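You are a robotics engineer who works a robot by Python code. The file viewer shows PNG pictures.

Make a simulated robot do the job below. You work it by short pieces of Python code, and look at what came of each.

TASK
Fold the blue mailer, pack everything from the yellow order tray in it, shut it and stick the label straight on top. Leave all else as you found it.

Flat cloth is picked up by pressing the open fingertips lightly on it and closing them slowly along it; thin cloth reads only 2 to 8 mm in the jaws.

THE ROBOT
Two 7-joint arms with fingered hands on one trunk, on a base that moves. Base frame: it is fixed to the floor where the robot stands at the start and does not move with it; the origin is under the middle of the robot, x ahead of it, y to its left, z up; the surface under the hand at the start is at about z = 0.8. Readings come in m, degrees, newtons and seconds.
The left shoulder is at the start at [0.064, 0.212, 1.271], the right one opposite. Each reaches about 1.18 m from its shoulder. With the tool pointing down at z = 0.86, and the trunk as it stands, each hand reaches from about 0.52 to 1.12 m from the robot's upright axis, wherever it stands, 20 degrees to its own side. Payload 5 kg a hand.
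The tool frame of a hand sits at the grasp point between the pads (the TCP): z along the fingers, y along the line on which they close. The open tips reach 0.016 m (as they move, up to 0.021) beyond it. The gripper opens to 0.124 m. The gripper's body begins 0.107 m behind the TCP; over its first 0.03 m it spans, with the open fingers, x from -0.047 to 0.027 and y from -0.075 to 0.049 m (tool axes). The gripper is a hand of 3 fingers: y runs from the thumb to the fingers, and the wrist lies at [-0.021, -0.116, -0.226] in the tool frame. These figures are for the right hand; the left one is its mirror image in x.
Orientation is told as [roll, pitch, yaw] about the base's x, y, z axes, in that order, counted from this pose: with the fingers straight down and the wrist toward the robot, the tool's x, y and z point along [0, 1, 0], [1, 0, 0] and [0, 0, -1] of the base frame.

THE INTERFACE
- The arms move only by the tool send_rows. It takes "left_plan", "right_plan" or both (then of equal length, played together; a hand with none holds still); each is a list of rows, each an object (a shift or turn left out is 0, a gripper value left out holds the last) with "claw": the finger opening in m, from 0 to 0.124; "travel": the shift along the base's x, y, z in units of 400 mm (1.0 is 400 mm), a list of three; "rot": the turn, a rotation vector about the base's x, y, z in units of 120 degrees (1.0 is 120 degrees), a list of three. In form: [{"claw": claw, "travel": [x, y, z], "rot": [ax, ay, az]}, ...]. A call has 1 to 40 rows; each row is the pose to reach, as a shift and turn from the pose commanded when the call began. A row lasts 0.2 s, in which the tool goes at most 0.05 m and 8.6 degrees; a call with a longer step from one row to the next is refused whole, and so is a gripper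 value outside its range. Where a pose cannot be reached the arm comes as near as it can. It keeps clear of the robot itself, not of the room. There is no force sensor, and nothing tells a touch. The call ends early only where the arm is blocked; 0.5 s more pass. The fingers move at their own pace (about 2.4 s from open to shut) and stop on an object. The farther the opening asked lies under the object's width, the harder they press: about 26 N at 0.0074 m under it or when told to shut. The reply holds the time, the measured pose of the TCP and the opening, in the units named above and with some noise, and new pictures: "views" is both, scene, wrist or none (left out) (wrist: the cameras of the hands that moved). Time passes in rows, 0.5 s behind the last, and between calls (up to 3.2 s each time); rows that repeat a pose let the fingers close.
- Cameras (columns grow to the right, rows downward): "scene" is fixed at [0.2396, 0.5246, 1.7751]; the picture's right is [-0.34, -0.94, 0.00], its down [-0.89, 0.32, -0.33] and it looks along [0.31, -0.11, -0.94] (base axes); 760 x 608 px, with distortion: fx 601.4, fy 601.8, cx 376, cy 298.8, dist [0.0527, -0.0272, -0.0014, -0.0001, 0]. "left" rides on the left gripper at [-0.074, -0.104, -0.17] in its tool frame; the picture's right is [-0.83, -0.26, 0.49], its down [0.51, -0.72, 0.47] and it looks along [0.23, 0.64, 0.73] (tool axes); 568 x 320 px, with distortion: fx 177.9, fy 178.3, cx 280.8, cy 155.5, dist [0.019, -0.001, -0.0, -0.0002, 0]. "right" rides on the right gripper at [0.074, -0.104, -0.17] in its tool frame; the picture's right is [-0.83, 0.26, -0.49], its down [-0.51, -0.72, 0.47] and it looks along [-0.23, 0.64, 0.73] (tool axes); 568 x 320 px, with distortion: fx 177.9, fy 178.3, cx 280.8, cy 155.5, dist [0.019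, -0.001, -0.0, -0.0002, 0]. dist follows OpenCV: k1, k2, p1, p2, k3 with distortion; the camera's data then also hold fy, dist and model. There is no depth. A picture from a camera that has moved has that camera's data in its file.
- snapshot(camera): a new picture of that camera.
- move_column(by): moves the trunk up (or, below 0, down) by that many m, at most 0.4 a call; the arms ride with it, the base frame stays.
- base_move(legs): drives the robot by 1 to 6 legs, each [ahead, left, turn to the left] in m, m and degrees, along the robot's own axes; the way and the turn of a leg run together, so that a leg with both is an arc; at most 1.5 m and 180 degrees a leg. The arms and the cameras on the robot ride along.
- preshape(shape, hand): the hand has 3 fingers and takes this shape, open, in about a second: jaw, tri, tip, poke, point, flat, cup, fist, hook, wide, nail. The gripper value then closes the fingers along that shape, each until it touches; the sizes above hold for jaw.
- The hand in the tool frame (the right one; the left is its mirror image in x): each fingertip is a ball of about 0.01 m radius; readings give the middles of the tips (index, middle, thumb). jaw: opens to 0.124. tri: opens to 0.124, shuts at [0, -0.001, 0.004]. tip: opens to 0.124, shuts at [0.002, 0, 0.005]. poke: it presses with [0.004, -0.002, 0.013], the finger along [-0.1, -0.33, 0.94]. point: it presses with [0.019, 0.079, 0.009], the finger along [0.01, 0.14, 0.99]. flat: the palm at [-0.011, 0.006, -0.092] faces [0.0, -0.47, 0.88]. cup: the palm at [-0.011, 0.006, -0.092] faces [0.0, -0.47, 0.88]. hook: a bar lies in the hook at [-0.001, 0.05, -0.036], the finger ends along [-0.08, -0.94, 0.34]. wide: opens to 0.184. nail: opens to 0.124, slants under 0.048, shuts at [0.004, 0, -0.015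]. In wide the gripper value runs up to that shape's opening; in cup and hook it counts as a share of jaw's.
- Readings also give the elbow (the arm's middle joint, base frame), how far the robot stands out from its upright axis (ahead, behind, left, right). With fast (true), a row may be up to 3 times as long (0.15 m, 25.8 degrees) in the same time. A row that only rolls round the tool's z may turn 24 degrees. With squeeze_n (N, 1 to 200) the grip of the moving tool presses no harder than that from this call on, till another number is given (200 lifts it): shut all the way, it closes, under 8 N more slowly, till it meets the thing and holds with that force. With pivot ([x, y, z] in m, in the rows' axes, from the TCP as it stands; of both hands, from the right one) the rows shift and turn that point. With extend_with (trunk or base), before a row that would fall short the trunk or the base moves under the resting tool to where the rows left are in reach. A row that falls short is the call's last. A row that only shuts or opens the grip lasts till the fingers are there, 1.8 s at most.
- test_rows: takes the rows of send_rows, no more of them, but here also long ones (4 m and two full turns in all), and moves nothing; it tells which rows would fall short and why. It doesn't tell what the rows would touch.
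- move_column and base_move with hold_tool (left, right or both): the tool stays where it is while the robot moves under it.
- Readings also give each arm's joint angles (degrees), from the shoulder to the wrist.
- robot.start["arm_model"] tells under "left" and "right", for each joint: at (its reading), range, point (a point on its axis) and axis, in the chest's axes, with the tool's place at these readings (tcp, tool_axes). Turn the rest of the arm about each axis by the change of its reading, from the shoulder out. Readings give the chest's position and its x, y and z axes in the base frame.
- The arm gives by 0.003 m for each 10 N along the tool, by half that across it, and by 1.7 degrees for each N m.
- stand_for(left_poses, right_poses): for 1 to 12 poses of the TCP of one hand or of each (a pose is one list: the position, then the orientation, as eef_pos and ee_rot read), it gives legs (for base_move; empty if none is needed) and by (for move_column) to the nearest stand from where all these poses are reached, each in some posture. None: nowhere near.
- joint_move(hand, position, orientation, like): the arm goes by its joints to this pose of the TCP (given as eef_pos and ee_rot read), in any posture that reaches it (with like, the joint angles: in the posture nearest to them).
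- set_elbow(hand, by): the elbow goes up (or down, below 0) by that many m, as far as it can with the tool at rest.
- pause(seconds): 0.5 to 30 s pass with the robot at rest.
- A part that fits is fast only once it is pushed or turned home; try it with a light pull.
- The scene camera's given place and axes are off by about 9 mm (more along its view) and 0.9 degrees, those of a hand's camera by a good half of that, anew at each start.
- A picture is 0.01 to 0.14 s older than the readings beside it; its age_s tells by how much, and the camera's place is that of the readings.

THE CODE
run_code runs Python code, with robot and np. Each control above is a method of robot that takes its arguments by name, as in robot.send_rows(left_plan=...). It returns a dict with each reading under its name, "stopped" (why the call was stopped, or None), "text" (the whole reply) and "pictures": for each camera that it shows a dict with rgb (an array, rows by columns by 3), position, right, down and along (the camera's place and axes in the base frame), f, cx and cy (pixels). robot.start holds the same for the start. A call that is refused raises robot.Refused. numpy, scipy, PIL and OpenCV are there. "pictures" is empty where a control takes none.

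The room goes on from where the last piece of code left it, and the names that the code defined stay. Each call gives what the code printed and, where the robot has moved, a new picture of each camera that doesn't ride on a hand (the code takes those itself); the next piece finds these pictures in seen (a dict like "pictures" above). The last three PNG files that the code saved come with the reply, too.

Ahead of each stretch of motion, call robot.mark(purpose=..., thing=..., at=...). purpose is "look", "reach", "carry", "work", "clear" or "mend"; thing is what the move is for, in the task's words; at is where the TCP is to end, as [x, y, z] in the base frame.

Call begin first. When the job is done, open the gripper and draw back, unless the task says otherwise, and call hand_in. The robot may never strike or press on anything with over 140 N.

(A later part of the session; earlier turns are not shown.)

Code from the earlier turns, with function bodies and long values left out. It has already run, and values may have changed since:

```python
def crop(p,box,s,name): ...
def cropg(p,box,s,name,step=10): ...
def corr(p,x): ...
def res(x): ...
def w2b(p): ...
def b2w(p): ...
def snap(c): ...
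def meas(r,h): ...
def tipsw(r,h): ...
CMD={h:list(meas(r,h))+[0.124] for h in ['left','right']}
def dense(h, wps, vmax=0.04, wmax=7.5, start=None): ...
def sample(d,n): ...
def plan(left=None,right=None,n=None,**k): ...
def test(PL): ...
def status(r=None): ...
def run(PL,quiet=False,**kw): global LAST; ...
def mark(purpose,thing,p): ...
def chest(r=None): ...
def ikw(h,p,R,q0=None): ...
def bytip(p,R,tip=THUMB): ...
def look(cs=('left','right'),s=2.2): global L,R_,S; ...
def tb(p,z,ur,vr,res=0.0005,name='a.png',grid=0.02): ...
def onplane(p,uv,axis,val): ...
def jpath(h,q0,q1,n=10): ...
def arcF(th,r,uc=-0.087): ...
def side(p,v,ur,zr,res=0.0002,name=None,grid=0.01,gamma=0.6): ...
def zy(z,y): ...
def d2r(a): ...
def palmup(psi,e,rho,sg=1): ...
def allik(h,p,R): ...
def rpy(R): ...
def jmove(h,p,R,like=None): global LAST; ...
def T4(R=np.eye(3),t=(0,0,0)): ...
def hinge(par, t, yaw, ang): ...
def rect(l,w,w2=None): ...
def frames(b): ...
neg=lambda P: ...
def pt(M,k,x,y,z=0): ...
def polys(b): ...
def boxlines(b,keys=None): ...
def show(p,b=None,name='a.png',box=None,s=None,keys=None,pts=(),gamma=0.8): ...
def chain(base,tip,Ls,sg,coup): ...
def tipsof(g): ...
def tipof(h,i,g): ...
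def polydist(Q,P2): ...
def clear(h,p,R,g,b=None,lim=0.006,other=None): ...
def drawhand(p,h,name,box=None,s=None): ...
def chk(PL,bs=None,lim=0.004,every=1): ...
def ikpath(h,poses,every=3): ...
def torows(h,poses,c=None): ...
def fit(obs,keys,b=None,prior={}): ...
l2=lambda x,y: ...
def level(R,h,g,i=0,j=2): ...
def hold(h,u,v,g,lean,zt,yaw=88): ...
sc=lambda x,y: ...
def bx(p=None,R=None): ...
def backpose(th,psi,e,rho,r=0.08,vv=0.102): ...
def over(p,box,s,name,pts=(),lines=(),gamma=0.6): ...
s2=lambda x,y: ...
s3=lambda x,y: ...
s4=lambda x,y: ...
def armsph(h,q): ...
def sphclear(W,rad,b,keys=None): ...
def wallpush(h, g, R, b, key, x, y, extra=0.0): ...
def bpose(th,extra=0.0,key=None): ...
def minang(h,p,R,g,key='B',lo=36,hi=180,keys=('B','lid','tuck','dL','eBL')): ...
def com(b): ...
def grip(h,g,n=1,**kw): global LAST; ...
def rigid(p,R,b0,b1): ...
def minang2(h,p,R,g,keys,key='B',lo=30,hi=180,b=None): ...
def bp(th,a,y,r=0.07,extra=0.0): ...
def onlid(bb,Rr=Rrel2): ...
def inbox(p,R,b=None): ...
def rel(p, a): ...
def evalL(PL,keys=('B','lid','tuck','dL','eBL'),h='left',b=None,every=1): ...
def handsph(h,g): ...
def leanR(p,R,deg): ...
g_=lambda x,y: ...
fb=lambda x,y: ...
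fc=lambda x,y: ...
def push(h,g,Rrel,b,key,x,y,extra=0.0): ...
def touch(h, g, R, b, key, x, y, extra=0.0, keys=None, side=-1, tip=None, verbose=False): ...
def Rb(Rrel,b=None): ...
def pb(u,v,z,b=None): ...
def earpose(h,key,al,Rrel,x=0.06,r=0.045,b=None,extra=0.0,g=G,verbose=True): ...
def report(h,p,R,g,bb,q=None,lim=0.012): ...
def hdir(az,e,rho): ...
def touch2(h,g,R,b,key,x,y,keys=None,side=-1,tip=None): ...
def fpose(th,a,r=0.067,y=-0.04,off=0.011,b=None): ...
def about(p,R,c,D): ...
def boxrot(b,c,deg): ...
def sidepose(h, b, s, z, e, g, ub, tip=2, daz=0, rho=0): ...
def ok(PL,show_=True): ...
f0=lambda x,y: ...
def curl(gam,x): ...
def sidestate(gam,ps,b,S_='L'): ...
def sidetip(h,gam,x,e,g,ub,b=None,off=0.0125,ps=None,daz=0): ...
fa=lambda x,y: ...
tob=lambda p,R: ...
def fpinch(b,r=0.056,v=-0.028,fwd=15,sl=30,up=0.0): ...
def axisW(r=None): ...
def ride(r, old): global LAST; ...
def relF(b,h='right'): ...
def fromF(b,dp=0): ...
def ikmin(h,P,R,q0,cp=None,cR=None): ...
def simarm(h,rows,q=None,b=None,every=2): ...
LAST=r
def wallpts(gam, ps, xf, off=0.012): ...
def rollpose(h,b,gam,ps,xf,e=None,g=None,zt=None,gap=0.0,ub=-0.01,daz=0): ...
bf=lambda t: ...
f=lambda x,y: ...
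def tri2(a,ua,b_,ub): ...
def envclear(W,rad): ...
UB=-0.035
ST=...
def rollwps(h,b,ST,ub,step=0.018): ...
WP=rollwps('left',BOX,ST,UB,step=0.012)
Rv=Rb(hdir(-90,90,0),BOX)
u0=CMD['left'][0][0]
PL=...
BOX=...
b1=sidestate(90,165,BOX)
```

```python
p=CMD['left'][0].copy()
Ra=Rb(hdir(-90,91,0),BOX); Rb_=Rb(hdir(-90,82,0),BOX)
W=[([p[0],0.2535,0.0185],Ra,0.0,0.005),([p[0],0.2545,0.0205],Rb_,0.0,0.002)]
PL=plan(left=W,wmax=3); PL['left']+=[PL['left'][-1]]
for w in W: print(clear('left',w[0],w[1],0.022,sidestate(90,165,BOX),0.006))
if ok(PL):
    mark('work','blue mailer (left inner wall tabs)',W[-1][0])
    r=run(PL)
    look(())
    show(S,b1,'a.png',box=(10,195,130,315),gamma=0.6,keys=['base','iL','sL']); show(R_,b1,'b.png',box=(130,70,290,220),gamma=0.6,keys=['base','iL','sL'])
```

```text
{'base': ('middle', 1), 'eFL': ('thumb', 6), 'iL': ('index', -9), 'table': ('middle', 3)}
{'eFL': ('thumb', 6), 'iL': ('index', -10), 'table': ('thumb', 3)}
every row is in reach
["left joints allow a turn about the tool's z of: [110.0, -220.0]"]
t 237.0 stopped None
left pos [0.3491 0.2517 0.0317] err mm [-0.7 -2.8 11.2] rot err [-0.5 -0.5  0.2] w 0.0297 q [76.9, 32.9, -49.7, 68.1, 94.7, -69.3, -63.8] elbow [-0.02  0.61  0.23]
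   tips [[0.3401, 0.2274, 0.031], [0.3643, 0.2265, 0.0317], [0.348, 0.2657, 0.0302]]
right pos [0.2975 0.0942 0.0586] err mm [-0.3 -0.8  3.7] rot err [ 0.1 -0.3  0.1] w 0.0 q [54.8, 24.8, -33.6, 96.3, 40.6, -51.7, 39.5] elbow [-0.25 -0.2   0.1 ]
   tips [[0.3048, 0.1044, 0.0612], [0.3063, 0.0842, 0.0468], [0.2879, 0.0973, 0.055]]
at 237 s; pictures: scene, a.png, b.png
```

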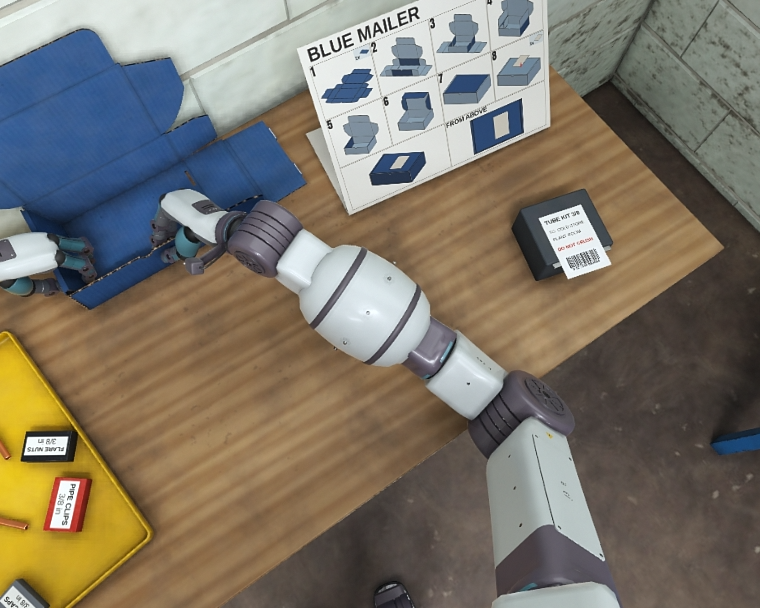

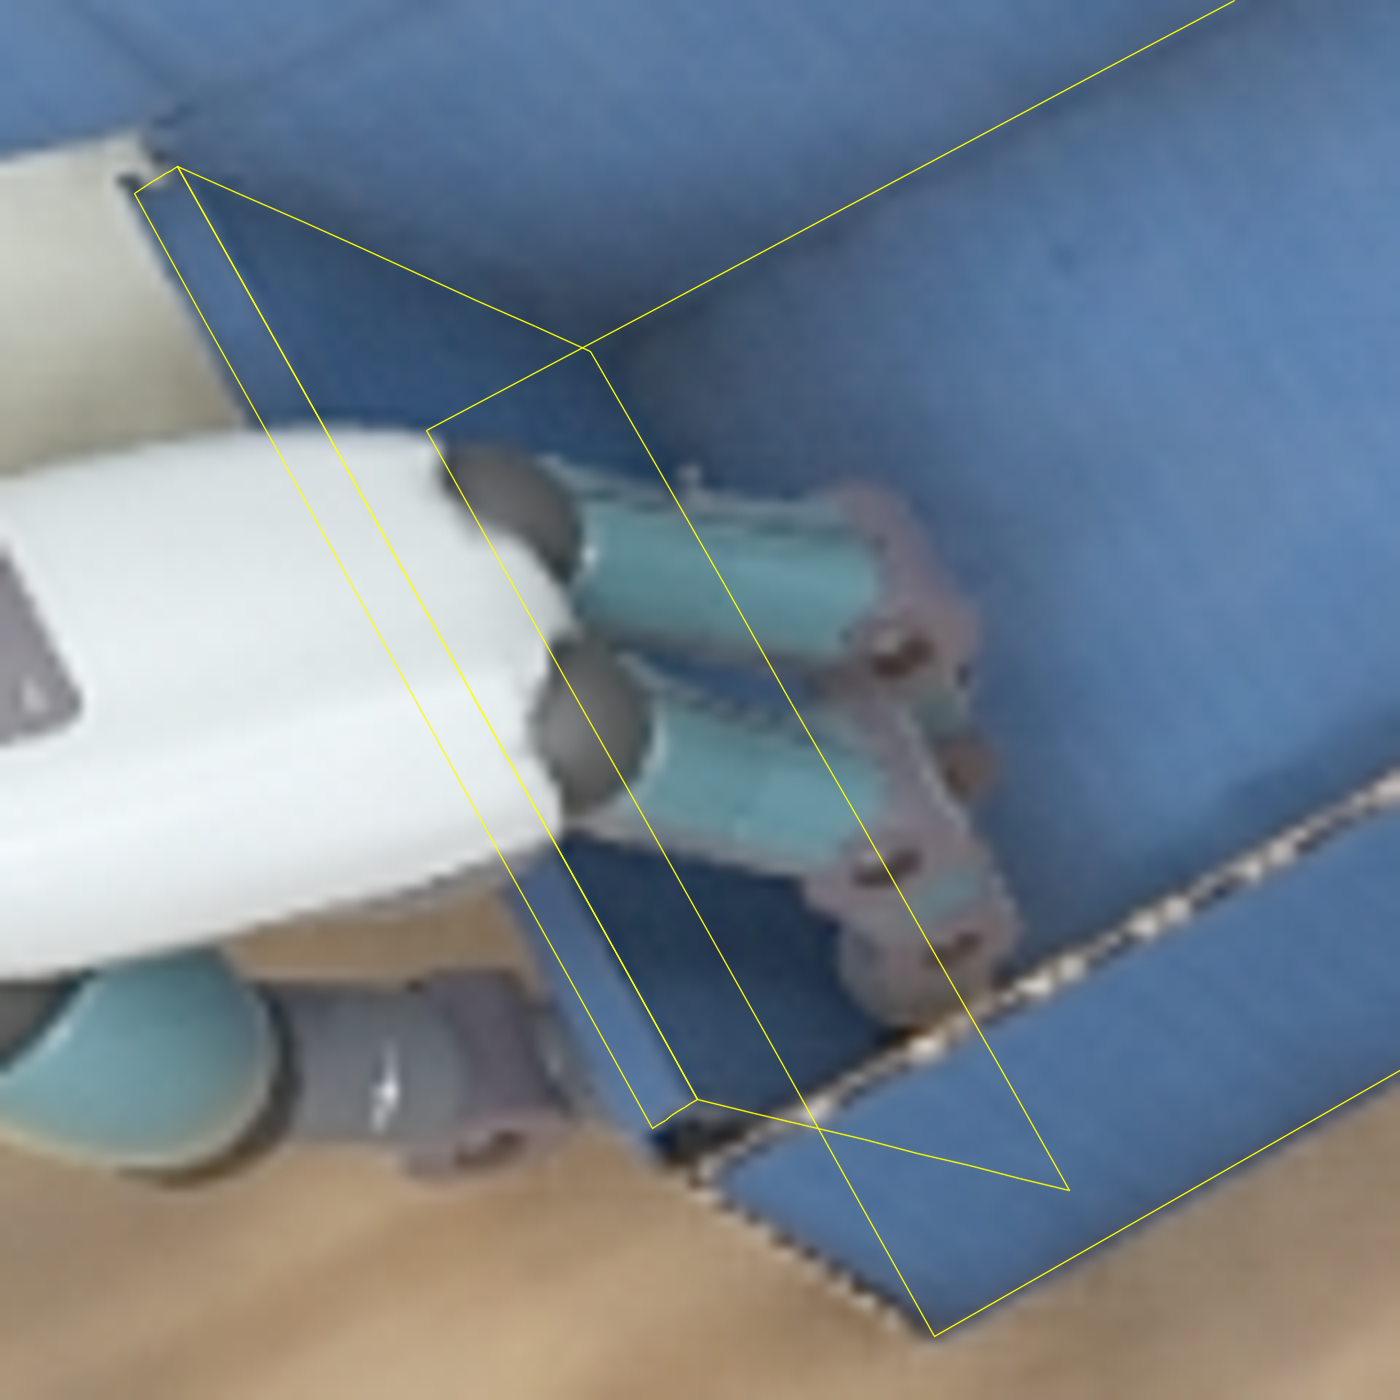

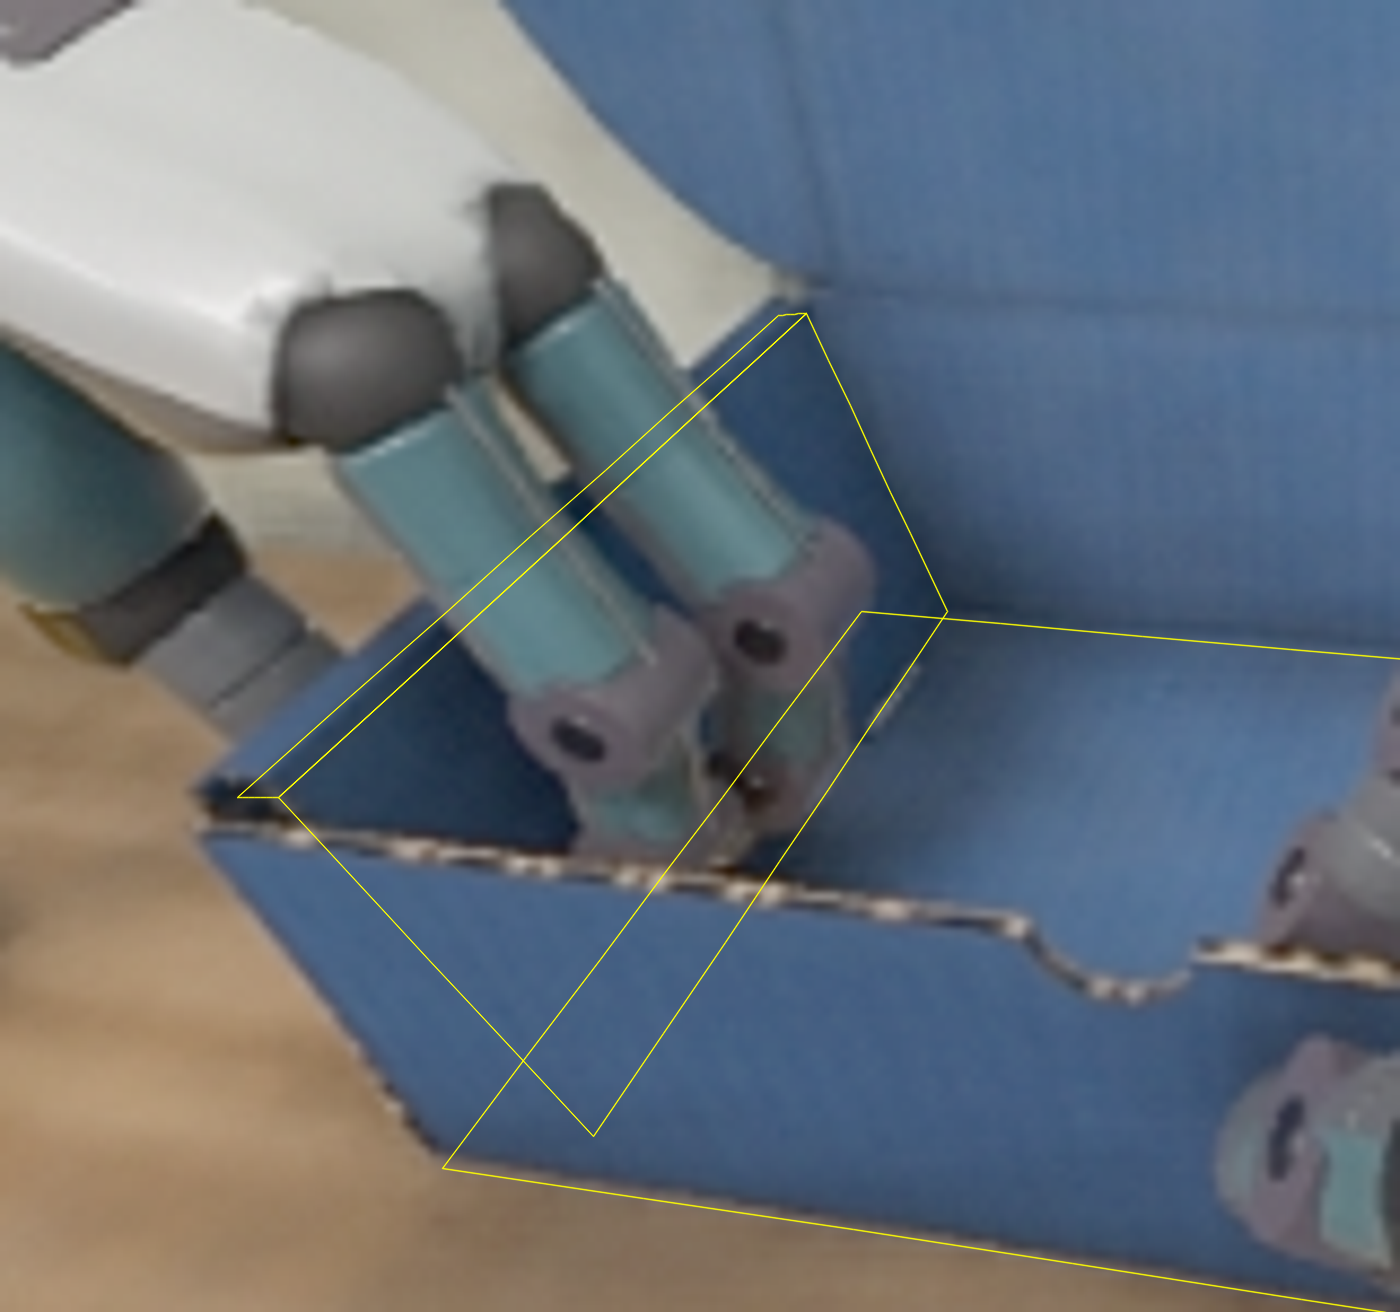

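```python
print(LAST['left_fingertips'],[tipof('left',i,0.0297).round(4) for i in range(3)])
print(clear('left',*meas(LAST,'left'),0.022,b1,0.012))
show(L,b1,'c.png',box=(200,100,400,280),gamma=0.55,keys=['base','oL','sL'])
```

```text
[[-0.0091, 0.0239, 0.0042], [0.0151, 0.0249, 0.0039], [-0.0011, -0.0141, -0.0006]] [array([-0.0088,  0.0248,  0.0045]), array([0.016 , 0.0248, 0.0048]), array([-0.    , -0.0254,  0.003 ])]
{'eFL': ('thumb', 3), 'oL': ('thumb', 4), 'iL': ('middle', -6)}
at 237 s; pictures: c.png
```

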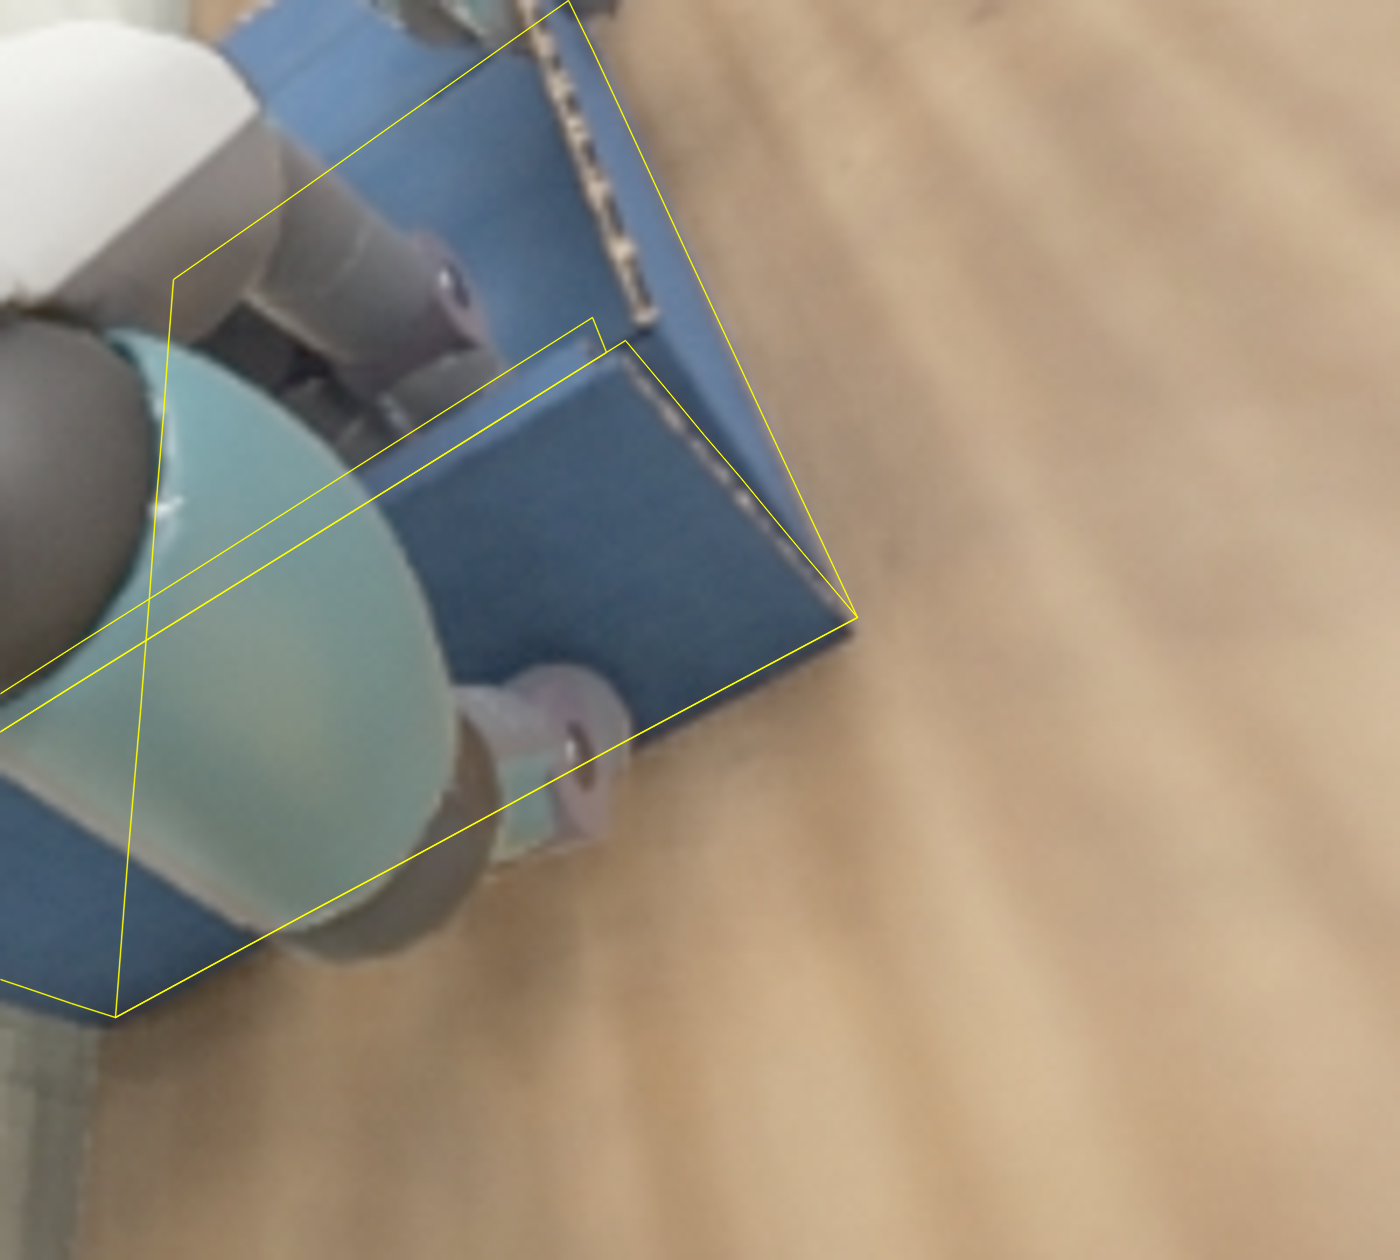

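```python
u0=CMD['left'][0][0]; Re=lambda e:Rb(hdir(-90,e,0),BOX)
rows=[([u0,0.2500,0.027],Re(85),0.025),([u0,0.2475,0.022],Re(89),0.025),([u0,0.2470,0.017],Re(93),0.025),([u0,0.2470,0.016],Re(94),0.025),
([u0,0.2490,0.0185],Re(94),0.012),([u0,0.2505,0.0195],Re(93),0.0),([u0,0.2505,0.020],Re(90),0.0),([u0,0.2510,0.0205],Re(86),0.0),([u0,0.2510,0.021],Re(83),0.0),([u0,0.2510,0.021],Re(83),0.0)]
PL={'left':[(np.array(p),R,g) for p,R,g in rows]}
if ok(PL):
    r=run(PL); print(r['left_fingertips'])
    look(())
    show(S,b1,'a.png',box=(10,195,130,315),gamma=0.6,keys=['base','iL','sL']); show(R_,b1,'b.png',box=(130,70,290,220),gamma=0.6,keys=['base','iL','sL'])
```

```text
every row is in reach
["left joints allow a turn about the tool's z of: [110.0, -160.0]"]
t 239.5 stopped None
left pos [0.3508 0.2543 0.0237] err mm [1.  3.3 2.7] rot err [ 0.1 -0.3  0. ] w 0.0185 q [77.3, 32.8, -50.9, 67.8, 93.9, -69.2, -63.3] elbow [-0.01  0.62  0.23]
   tips [[0.343, 0.2396, 0.0222], [0.3669, 0.2377, 0.0238], [0.3511, 0.2643, 0.0224]]
right pos [0.2981 0.0936 0.0586] err mm [ 0.3 -1.4  3.7] rot err [ 0.1 -0.3 -0. ] w 0.0 q [54.8, 25.0, -33.5, 96.4, 40.6, -51.8, 39.5] elbow [-0.25 -0.2   0.1 ]
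   tips [[0.3055, 0.1037, 0.0612], [0.3068, 0.0829, 0.0477], [0.2886, 0.0966, 0.055]]
[[-0.0078, 0.0144, 0.0032], [0.0161, 0.0165, 0.002], [0.0003, -0.0101, 0.0001]]
at 239 s; pictures: scene, a.png, b.png
```

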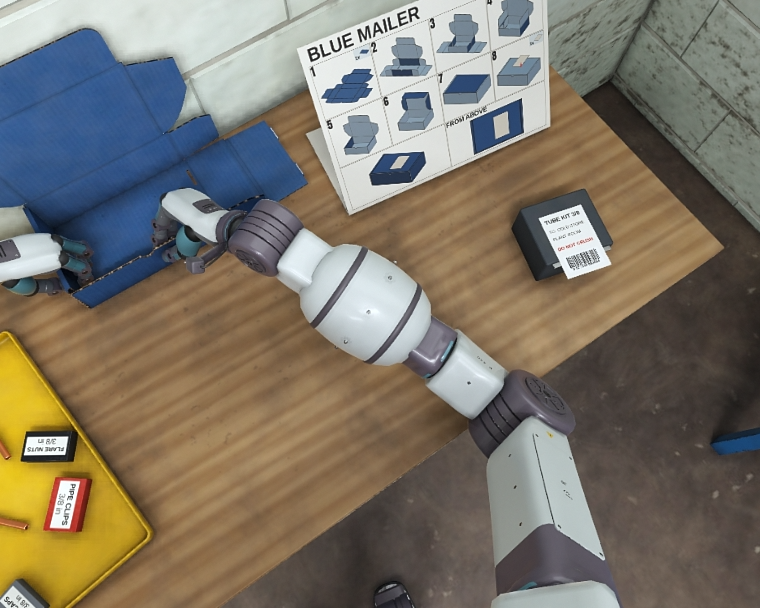

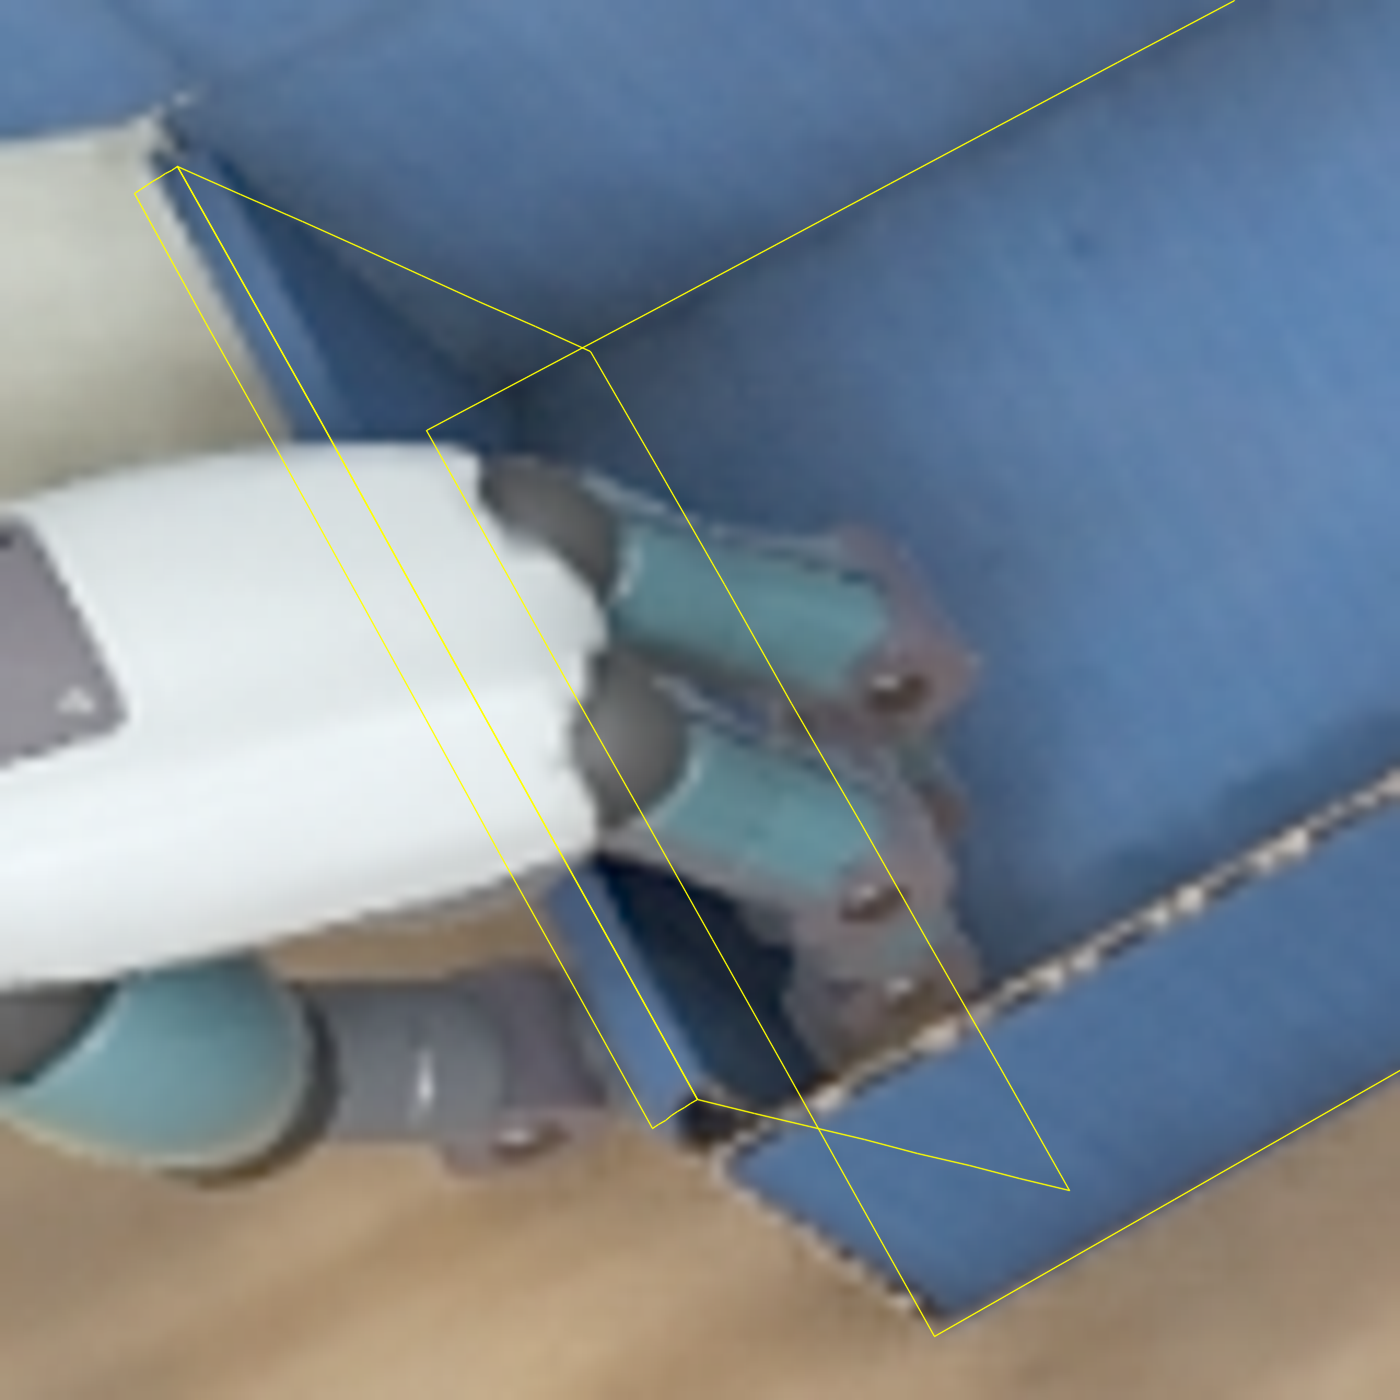

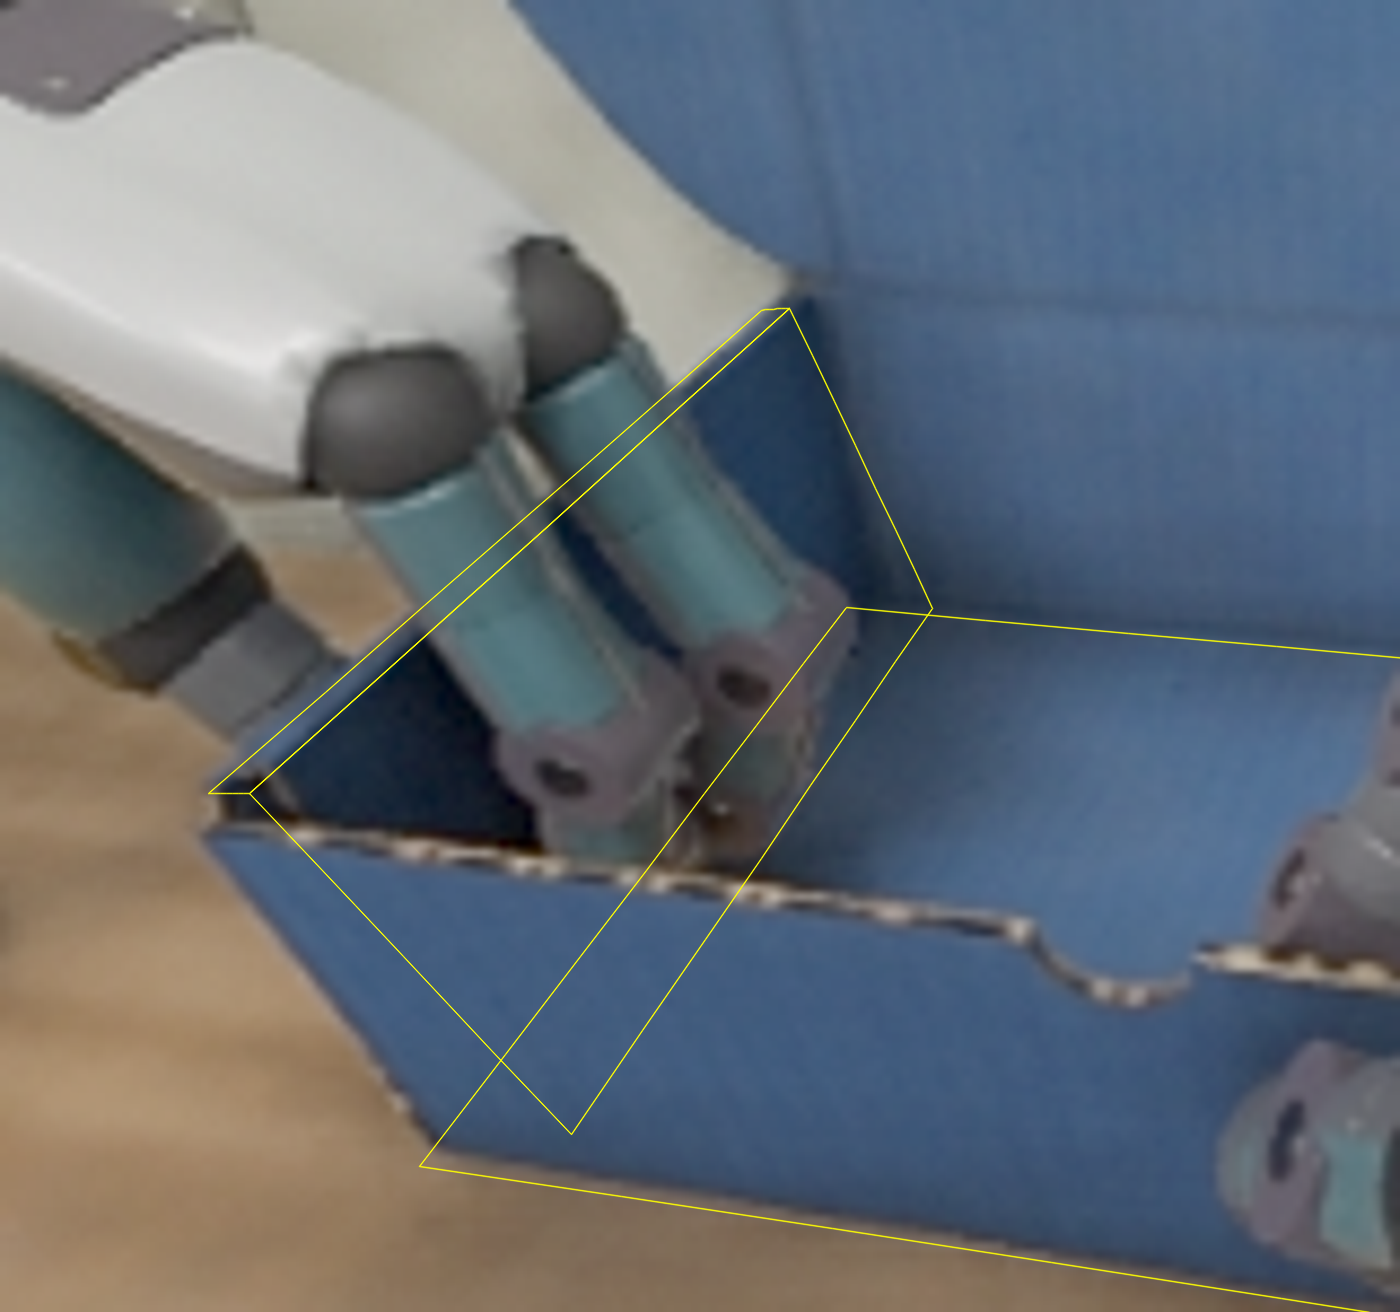

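```python
BOX=sidestate(90,180,BOX); BOX.update(v=0.1228)
print(LAST['text']); print([k for k in LAST.keys()])
show(L,BOX,'c.png',box=(230,110,350,230),gamma=0.55,keys=['base','oL','sL','F'])
show(R_,BOX,'b.png',box=(140,140,200,200),gamma=0.5,keys=['sL','F'],s=20)
```

```text
t: 239.5
left_eef_pos: [0.762, 0.8806, 0.8237]
left_ee_rot: [0.3, -6.9, -76.2]
left_gripper_width: 0.0185
left_shape: jaw
left_fingertips: [[-0.0078, 0.0144, 0.0032], [0.0161, 0.0165, 0.002], [0.0003, -0.0101, 0.0001]]
left_joint angles: [77.3, 32.8, -50.9, 67.8, 93.9, -69.2, -63.3]
left_elbow: [0.3203, 1.1458, 1.0349]
right_eef_pos: [0.7492, 0.7119, 0.8586]
right_ee_rot: [34.9, -8.7, 8.4]
right_gripper_width: 0.0
right_shape: jaw
right_fingertips: [[0.0098, 0.0067, 0.0049], [-0.015, 0.0079, 0.0044], [0.0006, -0.0102, 0.0029]]
right_joint angles: [54.8, 25.0, -33.5, 96.4, 40.6, -51.8, 39.5]
right_elbow: [0.2878, 0.2932, 0.9012]
left joints allow a turn about the tool's z of: [110.0, -160.0]
trunk travel left (down, up): [-0.462, 0.101]
robot x, y, heading: [-0.059, 0.6681, 4.3]
stands out: [0.884, 0.26, 0.542, 0.488]
chest position: [-0.0115, 0.6687, 1.2785]
chest axes: [[0.9085, 0.0661, -0.4126], [-0.0726, 0.9974, -0.0002], [0.4115, 0.0301, 0.9109]]
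['stopped', 'text', 't', 'left_eef_pos', 'left_ee_rot', 'left_gripper_width', 'left_shape', 'left_fingertips', 'left_joint angles', 'left_elbow', 'right_eef_pos', 'right_ee_rot', 'right_gripper_width', 'right_shape', 'right_fingertips', 'right_joint angles', 'right_elbow', "left joints allow a turn about the tool's z of", 'trunk travel left (down, up)', 'robot x, y, heading', 'stands out', 'chest position', 'chest axes', 'pictures']
at 239 s; pictures: c.png, b.png
```

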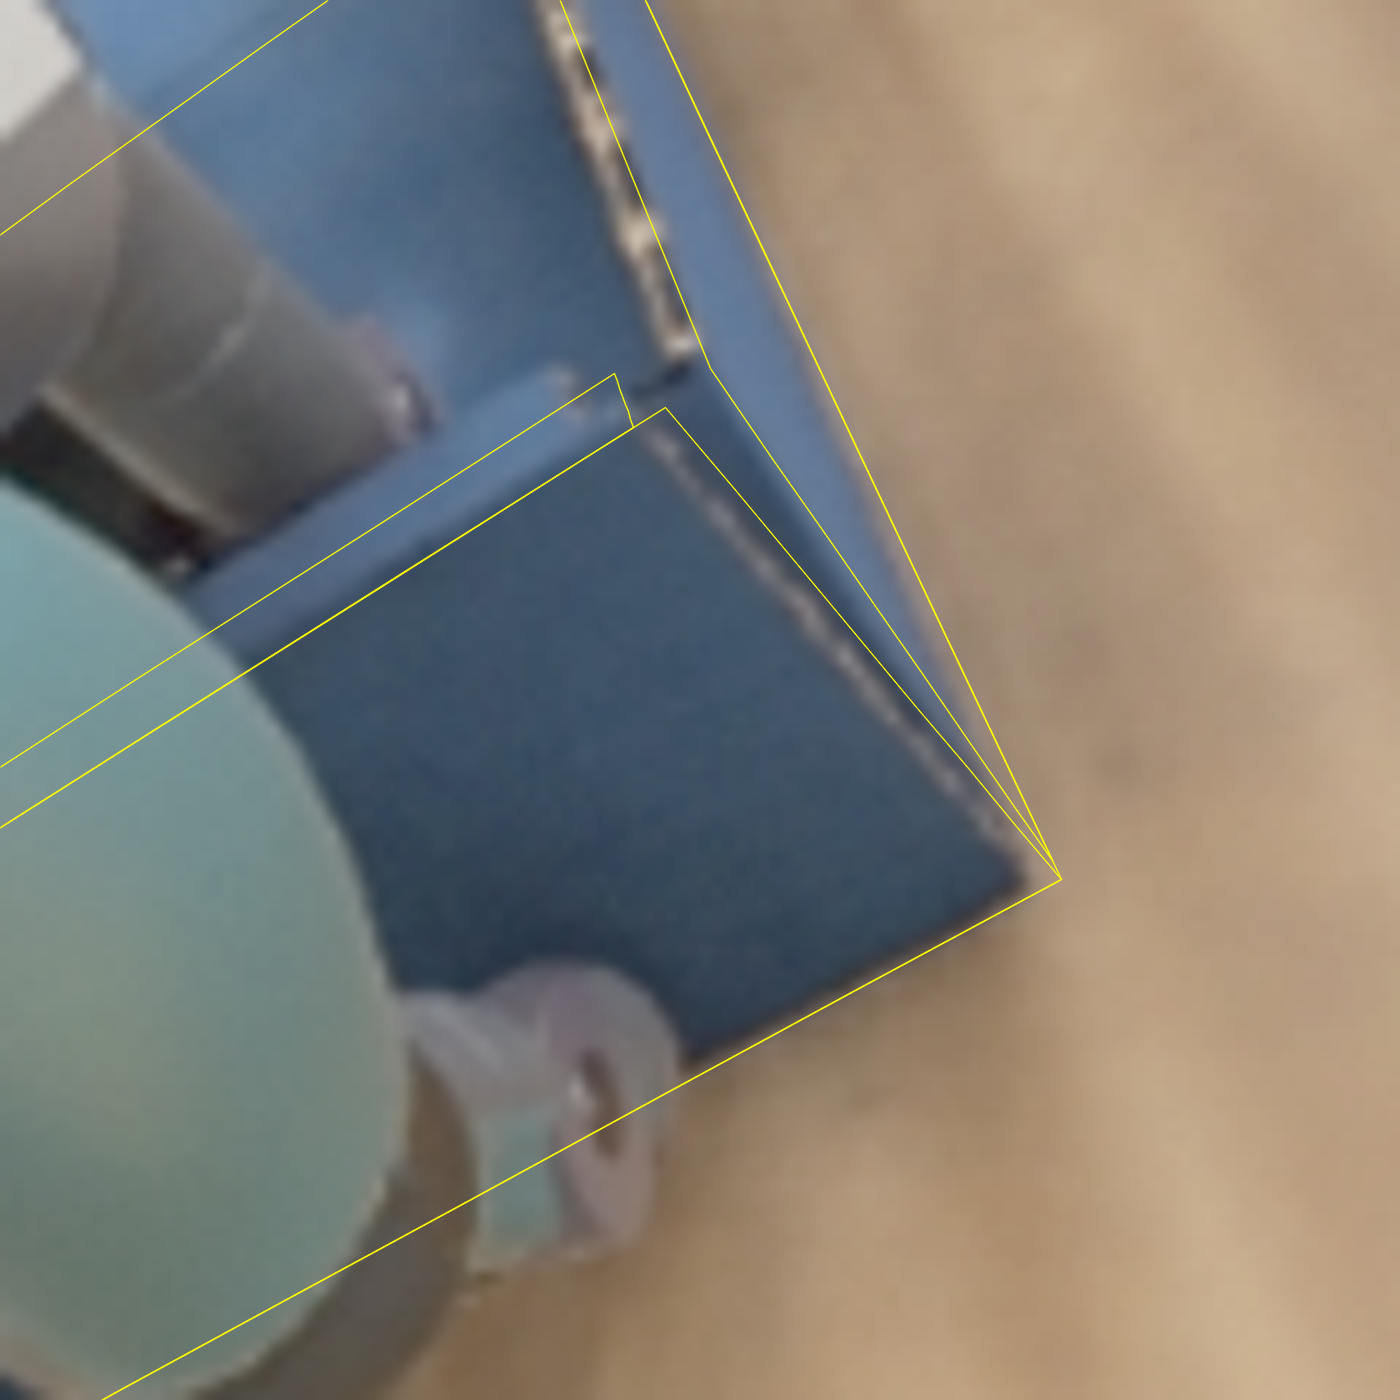

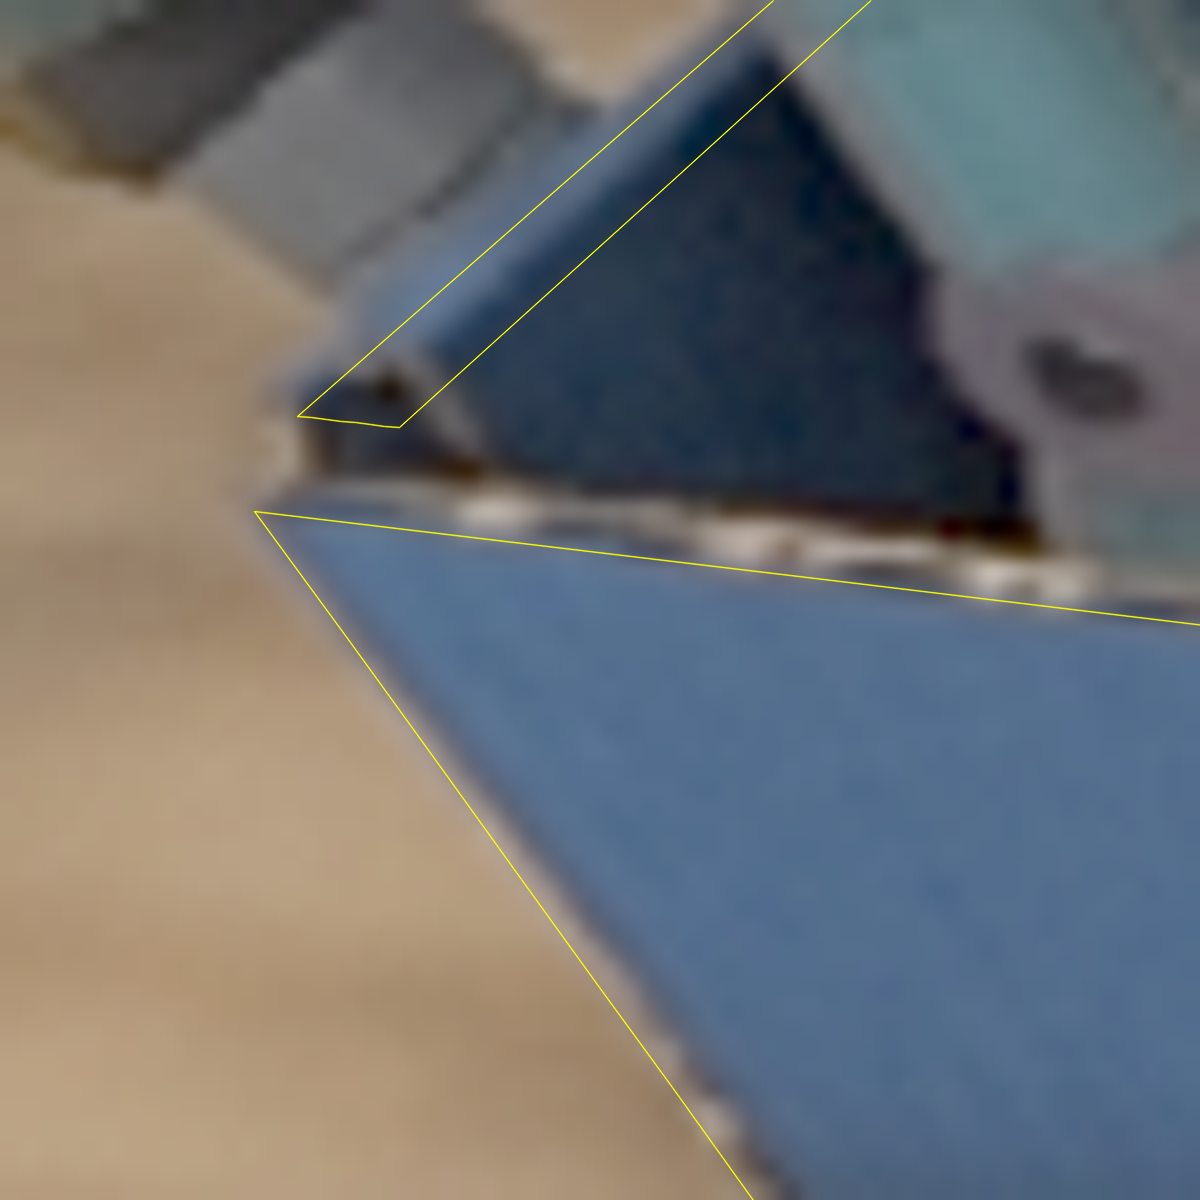

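```python
rows=[([u0,0.2515,0.018],Re(87),0.0),([u0,0.252,0.015],Re(91),0.0),([u0,0.252,0.013],Re(95),0.0),([u0,0.252,0.012],Re(98),0.0)]
PL={'left':[(np.array(p),R,g) for p,R,g in rows]}
if ok(PL):
    mark('work','blue mailer (press left inner wall down)',rows[-1][0])
    r=run(PL); print(r['left_fingertips'])
    look(())
    show(L,BOX,'c.png',box=(230,110,350,230),gamma=0.55,keys=['base','oL','sL','F'])
    show(R_,BOX,'b.png',box=(140,140,200,200),gamma=0.5,keys=['sL','F'],s=20)
```

```text
every row is in reach
["left joints allow a turn about the tool's z of: [90.0, -150.0]"]
t 240.7 stopped None
left pos [0.3508 0.2508 0.0232] err mm [ 1.  -1.2 11.2] rot err [-0.5 -0.5  0.5] w 0.0177 q [83.0, 31.1, -59.0, 68.4, 83.7, -72.8, -53.6] elbow [0.01 0.59 0.26]
   tips [[0.3433, 0.2398, 0.0185], [0.3654, 0.238, 0.0198], [0.3506, 0.2613, 0.0242]]
right pos [0.2978 0.0935 0.0586] err mm [ 0.  -1.5  3.7] rot err [ 0.1 -0.3 -0. ] w 0.0 q [54.7, 24.9, -33.5, 96.1, 40.6, -51.6, 39.5] elbow [-0.25 -0.2   0.11]
   tips [[0.3052, 0.1037, 0.0612], [0.3071, 0.0834, 0.047], [0.2883, 0.0966, 0.055]]
[[-0.0076, 0.0115, 0.0032], [0.0145, 0.0133, 0.0018], [-0.0001, -0.0105, 0.0004]]
at 241 s; pictures: scene, c.png, b.png
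```

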